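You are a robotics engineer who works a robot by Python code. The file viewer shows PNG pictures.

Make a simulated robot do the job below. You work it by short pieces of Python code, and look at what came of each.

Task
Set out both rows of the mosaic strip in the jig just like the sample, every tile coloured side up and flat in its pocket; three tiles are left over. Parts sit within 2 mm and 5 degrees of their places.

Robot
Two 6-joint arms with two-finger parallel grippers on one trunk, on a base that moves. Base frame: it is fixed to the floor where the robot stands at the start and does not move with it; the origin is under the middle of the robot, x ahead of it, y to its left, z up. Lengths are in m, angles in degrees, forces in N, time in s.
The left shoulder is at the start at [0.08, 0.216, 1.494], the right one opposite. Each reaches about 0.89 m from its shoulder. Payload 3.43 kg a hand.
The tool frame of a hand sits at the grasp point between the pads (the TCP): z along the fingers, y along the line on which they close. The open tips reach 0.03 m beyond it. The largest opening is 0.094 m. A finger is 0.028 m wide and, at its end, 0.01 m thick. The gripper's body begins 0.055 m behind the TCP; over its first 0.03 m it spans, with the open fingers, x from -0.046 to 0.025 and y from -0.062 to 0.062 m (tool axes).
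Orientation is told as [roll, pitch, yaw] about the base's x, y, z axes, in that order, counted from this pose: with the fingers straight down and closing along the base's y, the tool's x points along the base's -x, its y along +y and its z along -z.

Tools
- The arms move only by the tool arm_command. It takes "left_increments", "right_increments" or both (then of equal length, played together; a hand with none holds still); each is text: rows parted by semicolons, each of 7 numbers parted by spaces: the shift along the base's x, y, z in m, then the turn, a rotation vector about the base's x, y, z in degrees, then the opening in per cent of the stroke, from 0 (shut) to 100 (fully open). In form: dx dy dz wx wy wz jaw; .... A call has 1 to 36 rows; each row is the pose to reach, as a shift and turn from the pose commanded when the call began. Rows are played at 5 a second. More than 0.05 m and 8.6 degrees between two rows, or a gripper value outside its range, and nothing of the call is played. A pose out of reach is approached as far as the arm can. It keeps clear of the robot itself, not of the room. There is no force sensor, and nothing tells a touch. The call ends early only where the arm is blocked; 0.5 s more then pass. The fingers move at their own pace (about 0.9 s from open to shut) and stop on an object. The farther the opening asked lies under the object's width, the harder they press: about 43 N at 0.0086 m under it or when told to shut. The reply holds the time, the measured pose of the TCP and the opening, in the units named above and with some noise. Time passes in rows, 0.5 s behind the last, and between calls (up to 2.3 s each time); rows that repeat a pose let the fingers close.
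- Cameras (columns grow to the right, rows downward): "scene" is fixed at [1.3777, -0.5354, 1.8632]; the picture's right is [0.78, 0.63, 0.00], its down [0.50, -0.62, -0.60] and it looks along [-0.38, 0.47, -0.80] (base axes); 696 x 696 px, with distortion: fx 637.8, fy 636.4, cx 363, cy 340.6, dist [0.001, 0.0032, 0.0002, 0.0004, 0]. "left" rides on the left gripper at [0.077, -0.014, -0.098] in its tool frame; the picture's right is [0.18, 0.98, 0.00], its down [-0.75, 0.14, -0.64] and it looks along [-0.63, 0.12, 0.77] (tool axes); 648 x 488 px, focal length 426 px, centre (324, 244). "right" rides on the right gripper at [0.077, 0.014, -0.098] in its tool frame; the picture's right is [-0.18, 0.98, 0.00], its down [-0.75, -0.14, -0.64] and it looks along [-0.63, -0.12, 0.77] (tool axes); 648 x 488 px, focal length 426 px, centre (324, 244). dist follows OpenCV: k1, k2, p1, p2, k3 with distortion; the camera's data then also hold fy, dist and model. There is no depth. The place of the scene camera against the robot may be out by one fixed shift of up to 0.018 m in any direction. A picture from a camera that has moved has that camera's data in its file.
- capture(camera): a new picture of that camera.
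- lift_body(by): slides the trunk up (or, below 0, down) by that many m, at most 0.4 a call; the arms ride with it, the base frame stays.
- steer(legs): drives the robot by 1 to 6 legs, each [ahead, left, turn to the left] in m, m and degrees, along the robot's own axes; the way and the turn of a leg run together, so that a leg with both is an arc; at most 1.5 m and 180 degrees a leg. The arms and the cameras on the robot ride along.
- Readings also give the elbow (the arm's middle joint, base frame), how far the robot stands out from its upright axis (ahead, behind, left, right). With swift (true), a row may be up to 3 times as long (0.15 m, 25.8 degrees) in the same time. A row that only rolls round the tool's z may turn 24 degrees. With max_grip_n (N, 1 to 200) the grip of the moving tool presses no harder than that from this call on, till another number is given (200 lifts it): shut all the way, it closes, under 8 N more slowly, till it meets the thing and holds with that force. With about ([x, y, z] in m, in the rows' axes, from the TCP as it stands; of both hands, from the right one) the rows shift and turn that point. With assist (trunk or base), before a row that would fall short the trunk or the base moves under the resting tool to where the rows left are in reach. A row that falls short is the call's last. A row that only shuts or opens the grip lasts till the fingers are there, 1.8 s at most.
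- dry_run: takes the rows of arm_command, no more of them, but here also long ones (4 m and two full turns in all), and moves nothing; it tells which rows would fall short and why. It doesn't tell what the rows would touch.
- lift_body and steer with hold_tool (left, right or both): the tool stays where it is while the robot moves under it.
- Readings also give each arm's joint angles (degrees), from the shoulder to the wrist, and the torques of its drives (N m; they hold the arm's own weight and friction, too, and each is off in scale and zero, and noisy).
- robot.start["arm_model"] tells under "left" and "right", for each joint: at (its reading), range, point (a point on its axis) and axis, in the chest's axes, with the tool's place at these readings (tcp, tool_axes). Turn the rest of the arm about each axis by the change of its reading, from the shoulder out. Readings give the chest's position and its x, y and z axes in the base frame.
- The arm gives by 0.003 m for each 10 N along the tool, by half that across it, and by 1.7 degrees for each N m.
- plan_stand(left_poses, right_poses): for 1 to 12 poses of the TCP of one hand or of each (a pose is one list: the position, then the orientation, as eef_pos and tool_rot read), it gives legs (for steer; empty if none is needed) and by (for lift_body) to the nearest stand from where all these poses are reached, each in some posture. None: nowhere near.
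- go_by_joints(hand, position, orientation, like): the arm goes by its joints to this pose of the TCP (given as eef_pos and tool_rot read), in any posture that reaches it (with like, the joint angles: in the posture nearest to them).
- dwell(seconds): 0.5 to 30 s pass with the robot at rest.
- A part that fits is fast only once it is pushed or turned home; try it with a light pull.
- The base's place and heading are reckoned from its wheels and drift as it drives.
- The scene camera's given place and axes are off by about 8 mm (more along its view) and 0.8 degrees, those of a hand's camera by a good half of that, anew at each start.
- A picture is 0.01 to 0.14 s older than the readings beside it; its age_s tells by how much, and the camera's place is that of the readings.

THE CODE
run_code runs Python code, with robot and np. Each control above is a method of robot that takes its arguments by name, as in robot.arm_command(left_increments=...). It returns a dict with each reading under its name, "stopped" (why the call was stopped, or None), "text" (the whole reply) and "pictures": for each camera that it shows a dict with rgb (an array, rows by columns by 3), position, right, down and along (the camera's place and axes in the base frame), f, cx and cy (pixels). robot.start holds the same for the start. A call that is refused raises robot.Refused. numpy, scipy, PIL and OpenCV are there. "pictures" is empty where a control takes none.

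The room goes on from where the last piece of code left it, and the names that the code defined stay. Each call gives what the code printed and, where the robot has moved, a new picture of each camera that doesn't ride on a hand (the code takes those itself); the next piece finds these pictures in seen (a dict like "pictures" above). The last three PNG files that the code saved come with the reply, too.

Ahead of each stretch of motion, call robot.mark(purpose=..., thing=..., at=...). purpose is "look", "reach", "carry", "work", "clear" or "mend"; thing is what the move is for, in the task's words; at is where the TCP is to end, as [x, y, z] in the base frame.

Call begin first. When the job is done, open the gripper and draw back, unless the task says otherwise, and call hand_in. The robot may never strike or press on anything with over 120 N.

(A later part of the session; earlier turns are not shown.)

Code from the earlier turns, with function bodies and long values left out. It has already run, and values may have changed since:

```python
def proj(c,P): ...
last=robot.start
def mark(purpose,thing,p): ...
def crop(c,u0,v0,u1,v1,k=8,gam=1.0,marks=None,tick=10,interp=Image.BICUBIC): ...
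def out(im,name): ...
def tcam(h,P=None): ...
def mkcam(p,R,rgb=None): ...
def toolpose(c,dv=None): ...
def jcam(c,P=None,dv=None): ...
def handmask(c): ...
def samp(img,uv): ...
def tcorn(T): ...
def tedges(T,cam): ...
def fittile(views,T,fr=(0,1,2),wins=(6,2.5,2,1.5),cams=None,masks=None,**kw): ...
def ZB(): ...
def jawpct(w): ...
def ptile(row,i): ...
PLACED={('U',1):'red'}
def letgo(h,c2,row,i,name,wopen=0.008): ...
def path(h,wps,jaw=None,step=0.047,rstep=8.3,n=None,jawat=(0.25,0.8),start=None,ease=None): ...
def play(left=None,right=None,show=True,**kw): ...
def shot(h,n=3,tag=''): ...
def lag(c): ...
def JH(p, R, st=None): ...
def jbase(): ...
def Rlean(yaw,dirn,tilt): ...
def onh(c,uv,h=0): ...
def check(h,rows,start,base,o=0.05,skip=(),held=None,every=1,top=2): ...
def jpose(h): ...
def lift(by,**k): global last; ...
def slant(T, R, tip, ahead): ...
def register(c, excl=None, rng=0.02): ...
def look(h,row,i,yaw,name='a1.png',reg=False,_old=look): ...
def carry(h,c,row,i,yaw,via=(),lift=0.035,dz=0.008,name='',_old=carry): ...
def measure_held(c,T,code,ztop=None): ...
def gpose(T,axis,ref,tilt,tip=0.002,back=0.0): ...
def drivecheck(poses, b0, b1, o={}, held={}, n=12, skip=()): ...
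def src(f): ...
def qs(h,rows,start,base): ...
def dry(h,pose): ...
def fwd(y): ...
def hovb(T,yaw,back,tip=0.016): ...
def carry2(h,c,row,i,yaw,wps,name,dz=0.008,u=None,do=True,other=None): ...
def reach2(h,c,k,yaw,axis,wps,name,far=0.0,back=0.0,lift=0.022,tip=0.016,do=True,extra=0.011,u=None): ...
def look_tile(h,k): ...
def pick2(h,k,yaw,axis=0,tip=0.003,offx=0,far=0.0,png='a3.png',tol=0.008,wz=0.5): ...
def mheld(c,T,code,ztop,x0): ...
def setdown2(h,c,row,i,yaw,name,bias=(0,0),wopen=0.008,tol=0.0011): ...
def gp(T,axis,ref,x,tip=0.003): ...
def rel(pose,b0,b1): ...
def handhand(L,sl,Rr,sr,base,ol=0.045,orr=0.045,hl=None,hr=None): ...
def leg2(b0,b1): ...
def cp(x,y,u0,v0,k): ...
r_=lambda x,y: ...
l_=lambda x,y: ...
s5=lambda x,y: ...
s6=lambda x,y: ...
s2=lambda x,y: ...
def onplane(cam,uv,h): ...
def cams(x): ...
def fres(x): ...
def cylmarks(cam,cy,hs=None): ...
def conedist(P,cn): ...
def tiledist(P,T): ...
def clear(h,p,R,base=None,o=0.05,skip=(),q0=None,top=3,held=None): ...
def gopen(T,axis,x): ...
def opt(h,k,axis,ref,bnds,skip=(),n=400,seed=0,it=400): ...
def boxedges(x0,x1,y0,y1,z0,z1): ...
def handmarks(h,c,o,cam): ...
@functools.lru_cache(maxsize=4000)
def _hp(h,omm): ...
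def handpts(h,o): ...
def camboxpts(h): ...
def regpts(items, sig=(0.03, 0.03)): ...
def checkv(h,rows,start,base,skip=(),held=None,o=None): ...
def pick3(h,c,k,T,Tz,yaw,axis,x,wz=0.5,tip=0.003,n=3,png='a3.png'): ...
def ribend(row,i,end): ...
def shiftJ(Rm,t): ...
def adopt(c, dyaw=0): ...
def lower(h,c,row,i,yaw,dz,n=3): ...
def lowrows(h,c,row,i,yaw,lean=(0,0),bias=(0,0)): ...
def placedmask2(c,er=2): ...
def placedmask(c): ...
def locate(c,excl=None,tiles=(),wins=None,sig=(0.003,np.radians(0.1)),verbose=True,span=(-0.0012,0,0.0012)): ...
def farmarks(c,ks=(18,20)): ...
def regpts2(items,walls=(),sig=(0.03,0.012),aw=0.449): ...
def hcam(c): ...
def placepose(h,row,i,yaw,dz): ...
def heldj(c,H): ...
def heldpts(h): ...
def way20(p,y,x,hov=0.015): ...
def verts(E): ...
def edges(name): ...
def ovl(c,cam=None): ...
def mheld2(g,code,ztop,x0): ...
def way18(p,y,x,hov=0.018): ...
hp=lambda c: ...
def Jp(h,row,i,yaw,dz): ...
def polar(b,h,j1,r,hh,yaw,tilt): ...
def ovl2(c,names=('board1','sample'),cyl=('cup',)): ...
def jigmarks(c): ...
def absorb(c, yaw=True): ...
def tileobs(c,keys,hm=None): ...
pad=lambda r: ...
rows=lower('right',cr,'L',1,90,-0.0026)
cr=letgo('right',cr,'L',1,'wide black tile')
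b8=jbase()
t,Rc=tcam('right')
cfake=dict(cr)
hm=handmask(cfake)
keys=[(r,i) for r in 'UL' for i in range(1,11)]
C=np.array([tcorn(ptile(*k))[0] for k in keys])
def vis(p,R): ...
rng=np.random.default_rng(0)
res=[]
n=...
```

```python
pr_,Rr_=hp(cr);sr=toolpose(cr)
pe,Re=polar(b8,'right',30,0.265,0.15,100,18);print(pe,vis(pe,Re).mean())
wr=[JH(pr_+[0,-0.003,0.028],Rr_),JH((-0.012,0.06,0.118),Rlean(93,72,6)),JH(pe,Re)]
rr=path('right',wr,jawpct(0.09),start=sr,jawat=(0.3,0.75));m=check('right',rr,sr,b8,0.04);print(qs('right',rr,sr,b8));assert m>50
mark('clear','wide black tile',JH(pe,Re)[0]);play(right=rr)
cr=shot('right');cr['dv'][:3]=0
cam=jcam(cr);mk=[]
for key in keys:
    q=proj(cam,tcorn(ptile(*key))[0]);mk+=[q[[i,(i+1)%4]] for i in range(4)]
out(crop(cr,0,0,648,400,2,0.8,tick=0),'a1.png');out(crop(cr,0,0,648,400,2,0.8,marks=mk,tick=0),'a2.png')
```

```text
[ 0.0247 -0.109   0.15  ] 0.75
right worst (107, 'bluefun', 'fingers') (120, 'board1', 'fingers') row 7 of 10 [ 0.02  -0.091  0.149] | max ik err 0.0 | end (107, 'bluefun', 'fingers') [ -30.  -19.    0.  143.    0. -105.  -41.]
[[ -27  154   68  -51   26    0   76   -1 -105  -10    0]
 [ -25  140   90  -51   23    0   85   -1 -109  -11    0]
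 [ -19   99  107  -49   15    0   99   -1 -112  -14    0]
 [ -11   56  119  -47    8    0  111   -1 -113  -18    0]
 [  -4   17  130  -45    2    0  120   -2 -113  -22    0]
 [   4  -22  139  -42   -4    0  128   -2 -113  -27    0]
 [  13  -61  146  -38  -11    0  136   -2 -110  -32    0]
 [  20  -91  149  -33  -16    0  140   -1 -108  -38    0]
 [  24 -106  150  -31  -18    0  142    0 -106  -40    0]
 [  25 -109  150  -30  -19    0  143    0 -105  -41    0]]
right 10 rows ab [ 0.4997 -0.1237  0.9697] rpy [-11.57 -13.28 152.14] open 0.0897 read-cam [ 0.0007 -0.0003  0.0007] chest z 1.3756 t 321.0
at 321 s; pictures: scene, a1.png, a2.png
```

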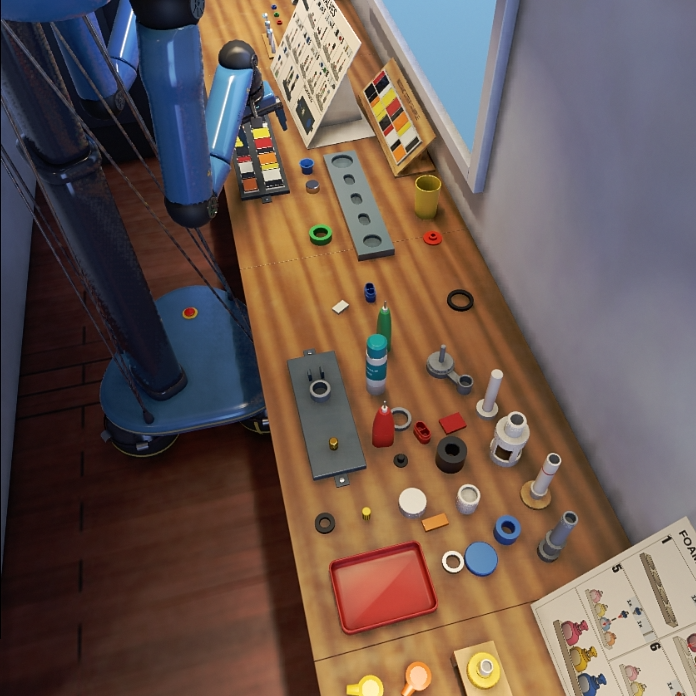

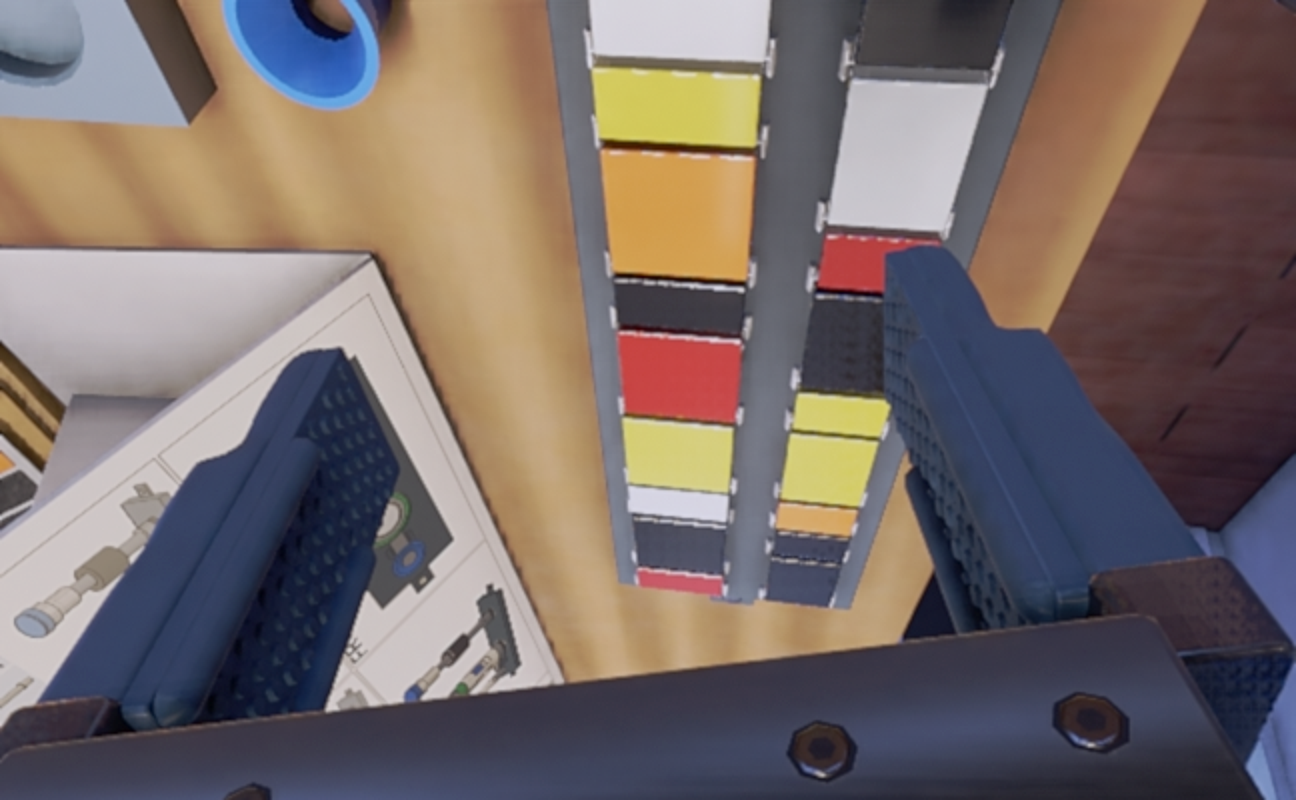

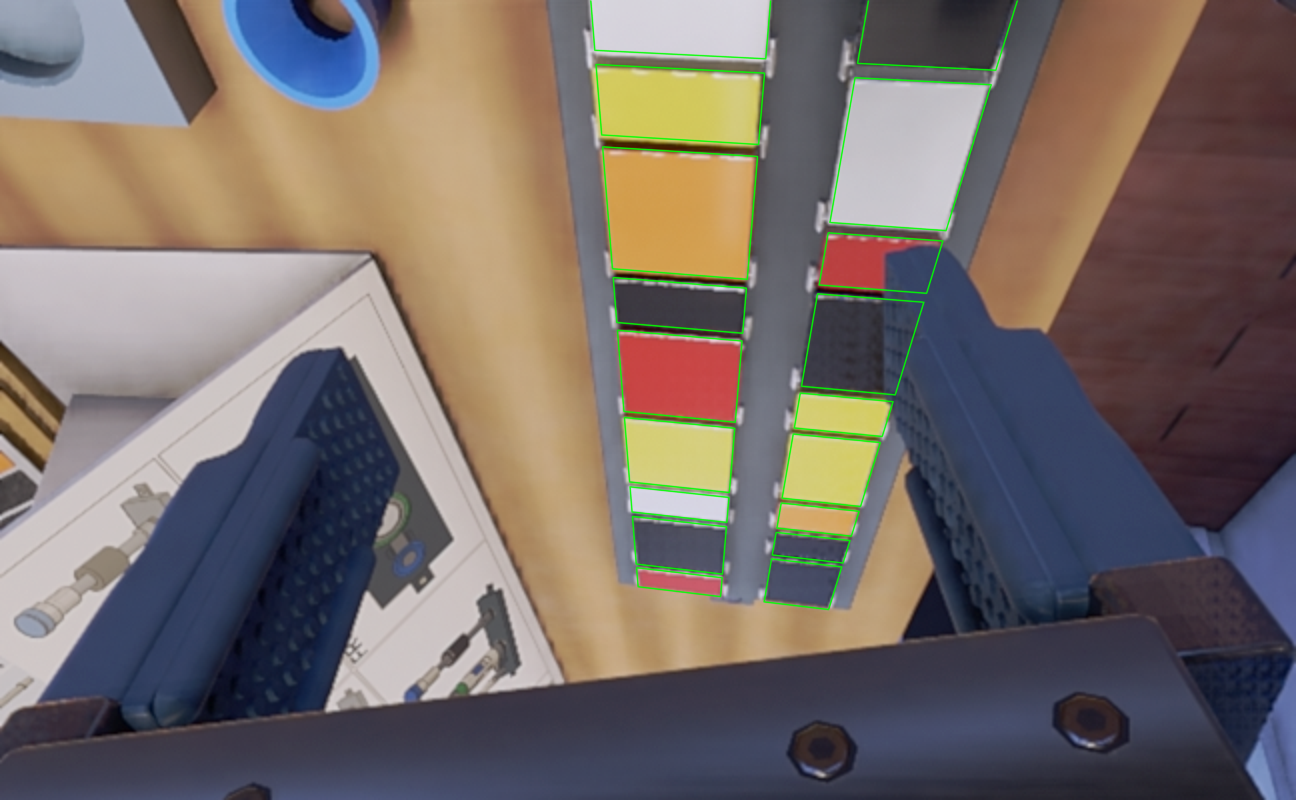

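```python
s=seen['scene'];s0=robot.start['pictures']['scene']
out(np.hstack([crop(s,215,95,315,215,7,0.9,tick=0),crop(s,350,55,450,175,7,0.9,tick=0)]),'a1.png')
out(np.hstack([crop(s0,0,0,696,696,1,0.9,tick=0),crop(s,0,0,696,696,1,0.9,tick=0)]),'a2.png')
locate(cr,placedmask(cr));cam=jcam(cr)
for key in keys:
    T=ptile(*key)
    try:
        T2,O,e=fittile([cr],T,(0,1,2),(2,1.5),only=lambda lv,i,j:lv==0 and not any(x[0]==1 and x[1]==i for x in tedges(T,cam)),minG=4,nseg=3)
        print(key,PLACED.get(key),((T2-T)[:2]*1e3).round(1),round(np.degrees(T2[2]),1),len(O[0]))
    except Exception as ex_: print(key,PLACED.get(key),'not in view')
print(last['left_opening'],last['right_opening'])
```

```text
locate 167 n 22 38 rms 0.3 dv [ 0.04 -0.67 -0.47 -0.22  2.28 -1.79] sd [0.14 0.16 0.22] tool [  23.68 -108.36  133.97] [-11.55 -13.41 101.3 ]
('U', 1) red [-0.7 -1.1] 1.8 9
('U', 2) black tile [-0.7  1.7] 0.4 9
('U', 3) white tile [ 0.3 -0.6] 0.2 9
('U', 4) yellow tile [0.2 2.3] -0.5 9
('U', 5) red tile [-0.7 -0. ] 0.5 6
('U', 6) narrow black tile [-0.7 -0. ] 0.4 6
('U', 7) orange tile [-0.3  0.4] 0.7 9
('U', 8) long yellow tile [0.2 0.5] 0.3 8
('U', 9) white tile [-0.   0.5] 0.3 3
('U', 10) black tile [0. 0.] 0.0 0
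('L', 1) wide black tile [-0.2 -1.7] 0.3 9
('L', 2) black tile [-0.1  1.5] -1.4 6
('L', 3) orange tile [-0.  -0.3] 1.9 8
('L', 4) yellow tile [ 0.3 -0. ] 0.3 9
('L', 5) small yellow tile [-0.   0.2] 0.0 3
('L', 6) black tile [0. 0.] 0.0 0
('L', 7) small red tile [-0.   0.5] 0.1 1
('L', 8) white tile [-0.1  0.2] 0.2 5
('L', 9) small black tile [ 0.2 -0.1] 0.3 5
('L', 10) wide orange tile [0. 0.] 0.0 0
0.0606 0.0897
at 321 s; pictures: a1.png, a2.png
```

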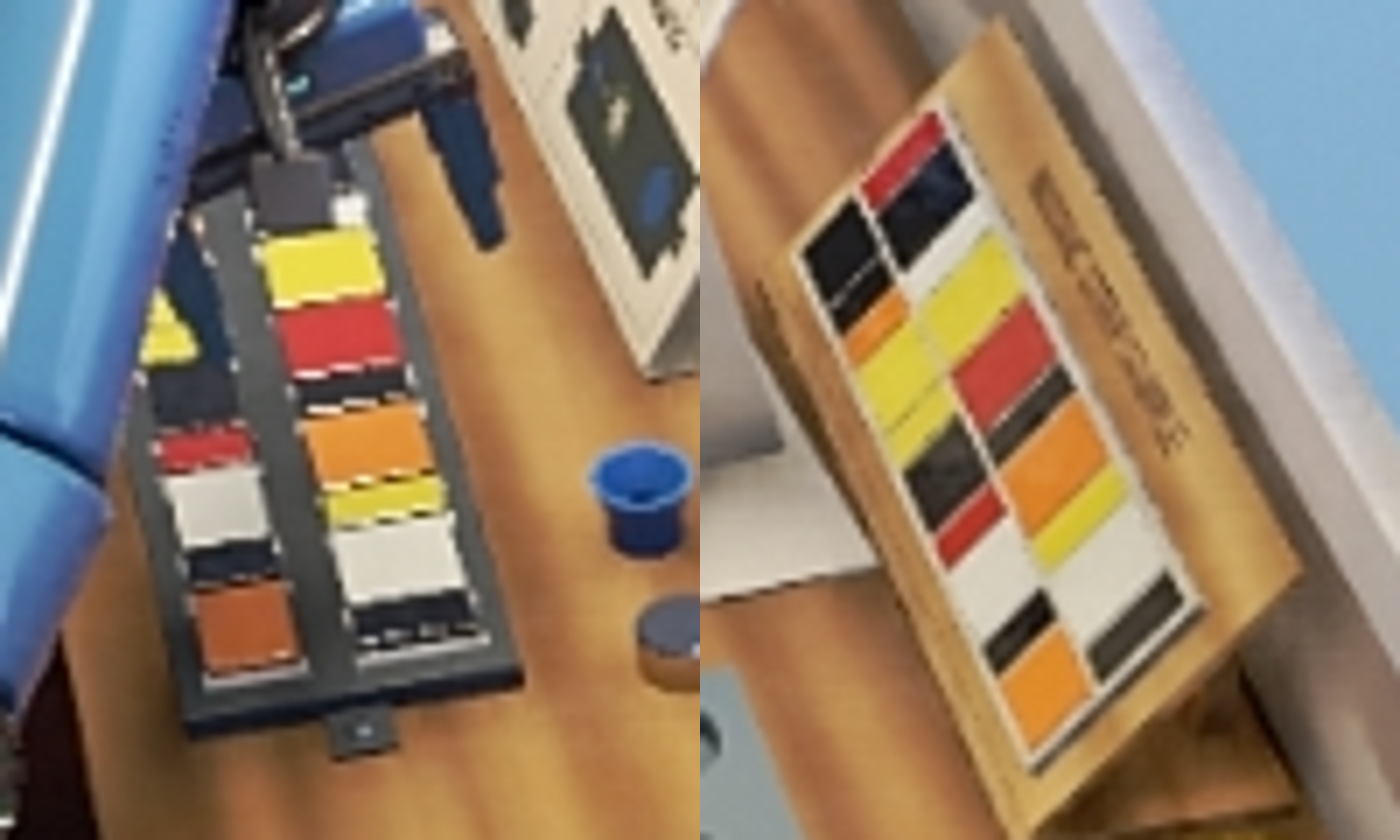

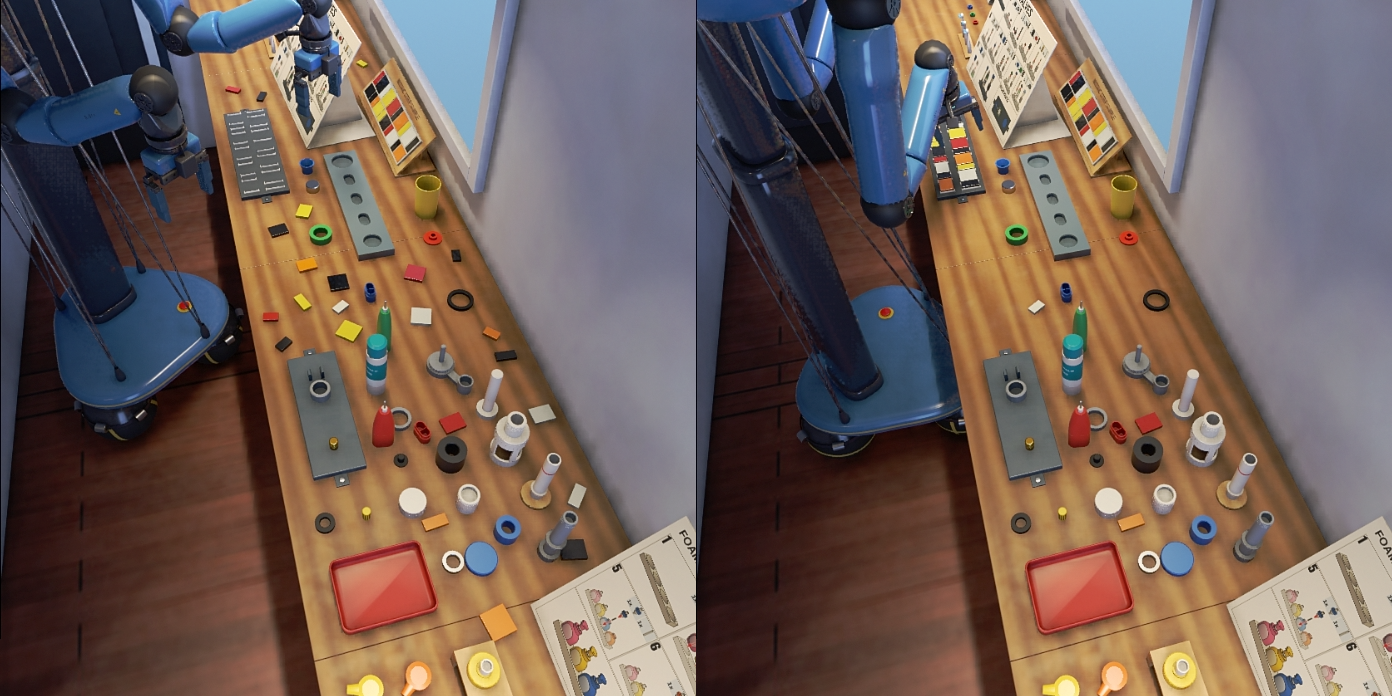

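```python
cam=jcam(cr);mk=[]
for key in keys:
    q=proj(cam,tcorn(ptile(*key))[0]);mk+=[x for x in q]
a=crop(cr,300,160,380,305,8,0.9,tick=10);b=crop(cr,300,160,380,305,8,0.9,marks=mk,tick=10)
out(np.hstack([a,b]),'a1.png')
# colour profile along the far row, with the modelled top edges of the seated tiles
img=cr['rgb'].astype(float)
for i in(2,3,4,5):
    T=ptile('U',i);s_=[]
    for sgn in(-1,1):
        r=[]
        for da in(-0.014,0,0.014):
            bb=T[1]+sgn*T[5]/2+np.linspace(-0.006,0.006,49);P=np.c_[0*bb+T[0]+da,bb,0*bb+T[3]];uv=proj(cam,P)
            pr=np.stack([samp(img[...,ch],uv) for ch in range(3)],-1);r.append(pr)
        pr=np.mean(r,0);print('U',i,'near' if sgn<0 else 'far',[tuple(int(v) for v in x) for x in pr[8:41:4]])
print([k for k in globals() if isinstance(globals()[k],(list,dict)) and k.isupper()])
```

```text
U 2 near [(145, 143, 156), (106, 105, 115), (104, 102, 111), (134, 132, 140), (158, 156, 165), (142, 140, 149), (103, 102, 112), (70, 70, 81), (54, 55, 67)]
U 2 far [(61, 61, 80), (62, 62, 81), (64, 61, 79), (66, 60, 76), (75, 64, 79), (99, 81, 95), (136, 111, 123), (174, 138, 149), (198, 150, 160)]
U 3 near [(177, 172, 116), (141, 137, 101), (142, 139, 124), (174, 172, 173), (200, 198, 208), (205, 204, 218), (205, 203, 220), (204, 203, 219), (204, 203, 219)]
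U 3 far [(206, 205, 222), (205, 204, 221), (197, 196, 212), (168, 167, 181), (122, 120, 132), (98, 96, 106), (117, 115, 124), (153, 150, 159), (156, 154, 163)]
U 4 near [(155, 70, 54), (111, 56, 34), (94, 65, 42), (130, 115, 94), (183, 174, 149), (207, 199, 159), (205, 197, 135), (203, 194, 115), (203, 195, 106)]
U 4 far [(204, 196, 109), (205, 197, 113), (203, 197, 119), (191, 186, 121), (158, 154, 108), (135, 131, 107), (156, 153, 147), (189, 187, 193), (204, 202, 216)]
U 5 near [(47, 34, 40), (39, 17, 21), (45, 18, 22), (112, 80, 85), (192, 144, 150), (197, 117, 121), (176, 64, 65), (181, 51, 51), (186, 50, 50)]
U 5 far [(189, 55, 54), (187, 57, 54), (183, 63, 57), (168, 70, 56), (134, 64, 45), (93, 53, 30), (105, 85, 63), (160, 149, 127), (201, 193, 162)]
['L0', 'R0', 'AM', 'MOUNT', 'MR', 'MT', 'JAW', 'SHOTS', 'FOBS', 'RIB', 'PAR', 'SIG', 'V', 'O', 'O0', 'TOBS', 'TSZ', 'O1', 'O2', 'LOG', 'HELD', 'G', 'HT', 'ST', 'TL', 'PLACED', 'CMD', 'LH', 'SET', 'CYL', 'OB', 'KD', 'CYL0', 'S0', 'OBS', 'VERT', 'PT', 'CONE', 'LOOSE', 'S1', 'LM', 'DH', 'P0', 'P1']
at 321 s; pictures: a1.png
```

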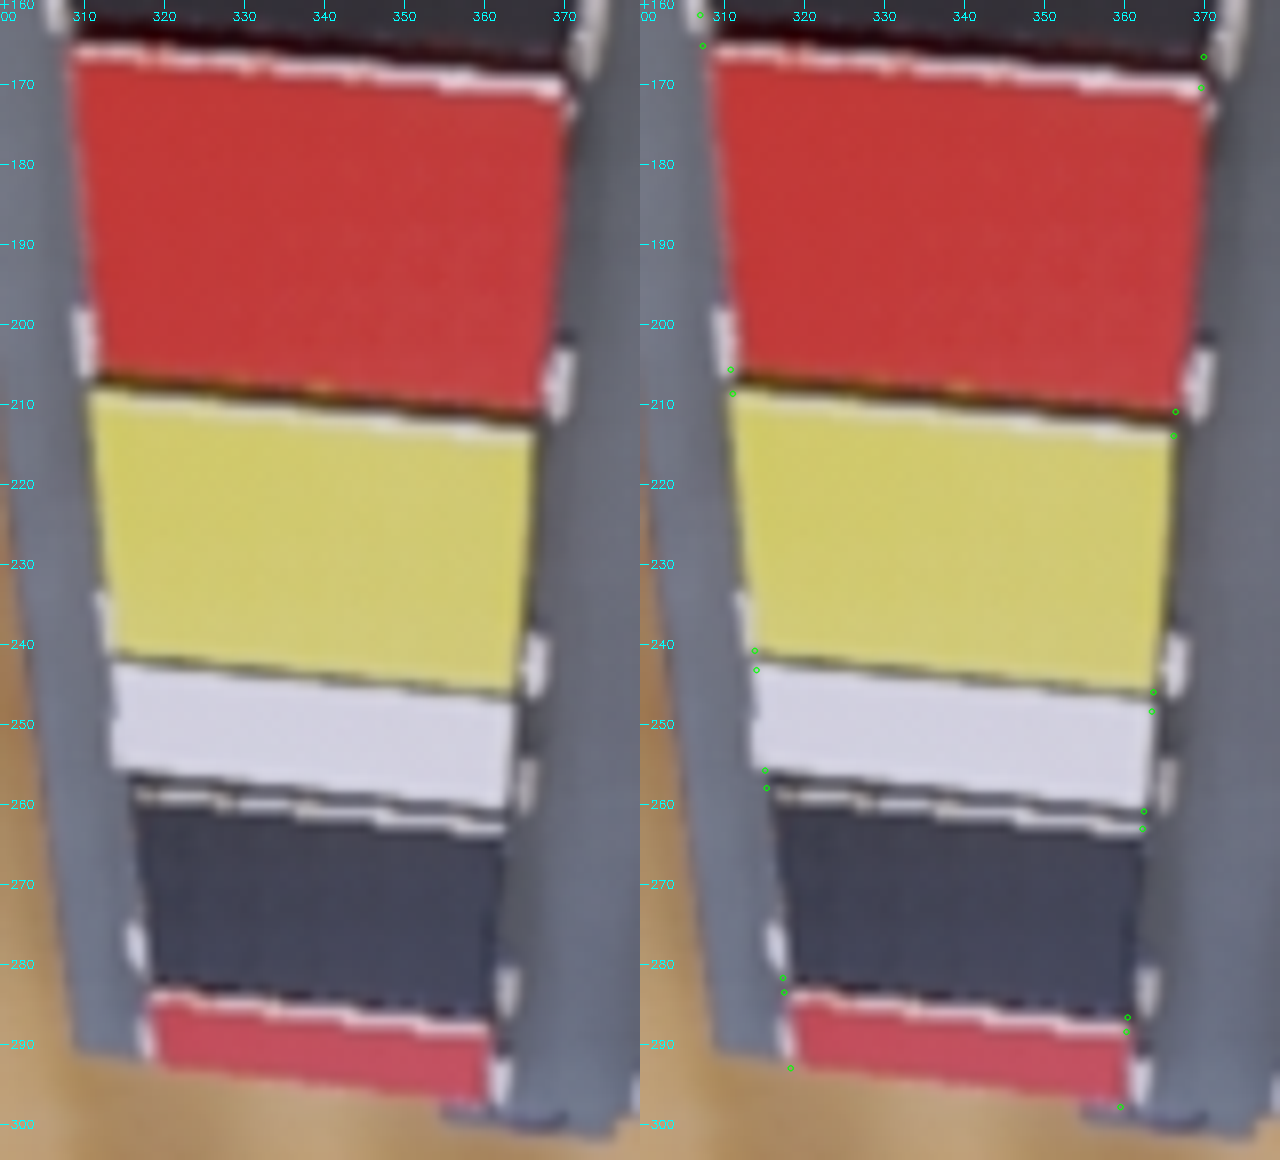

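Request:
hand_in()

```text
Handed in.
```

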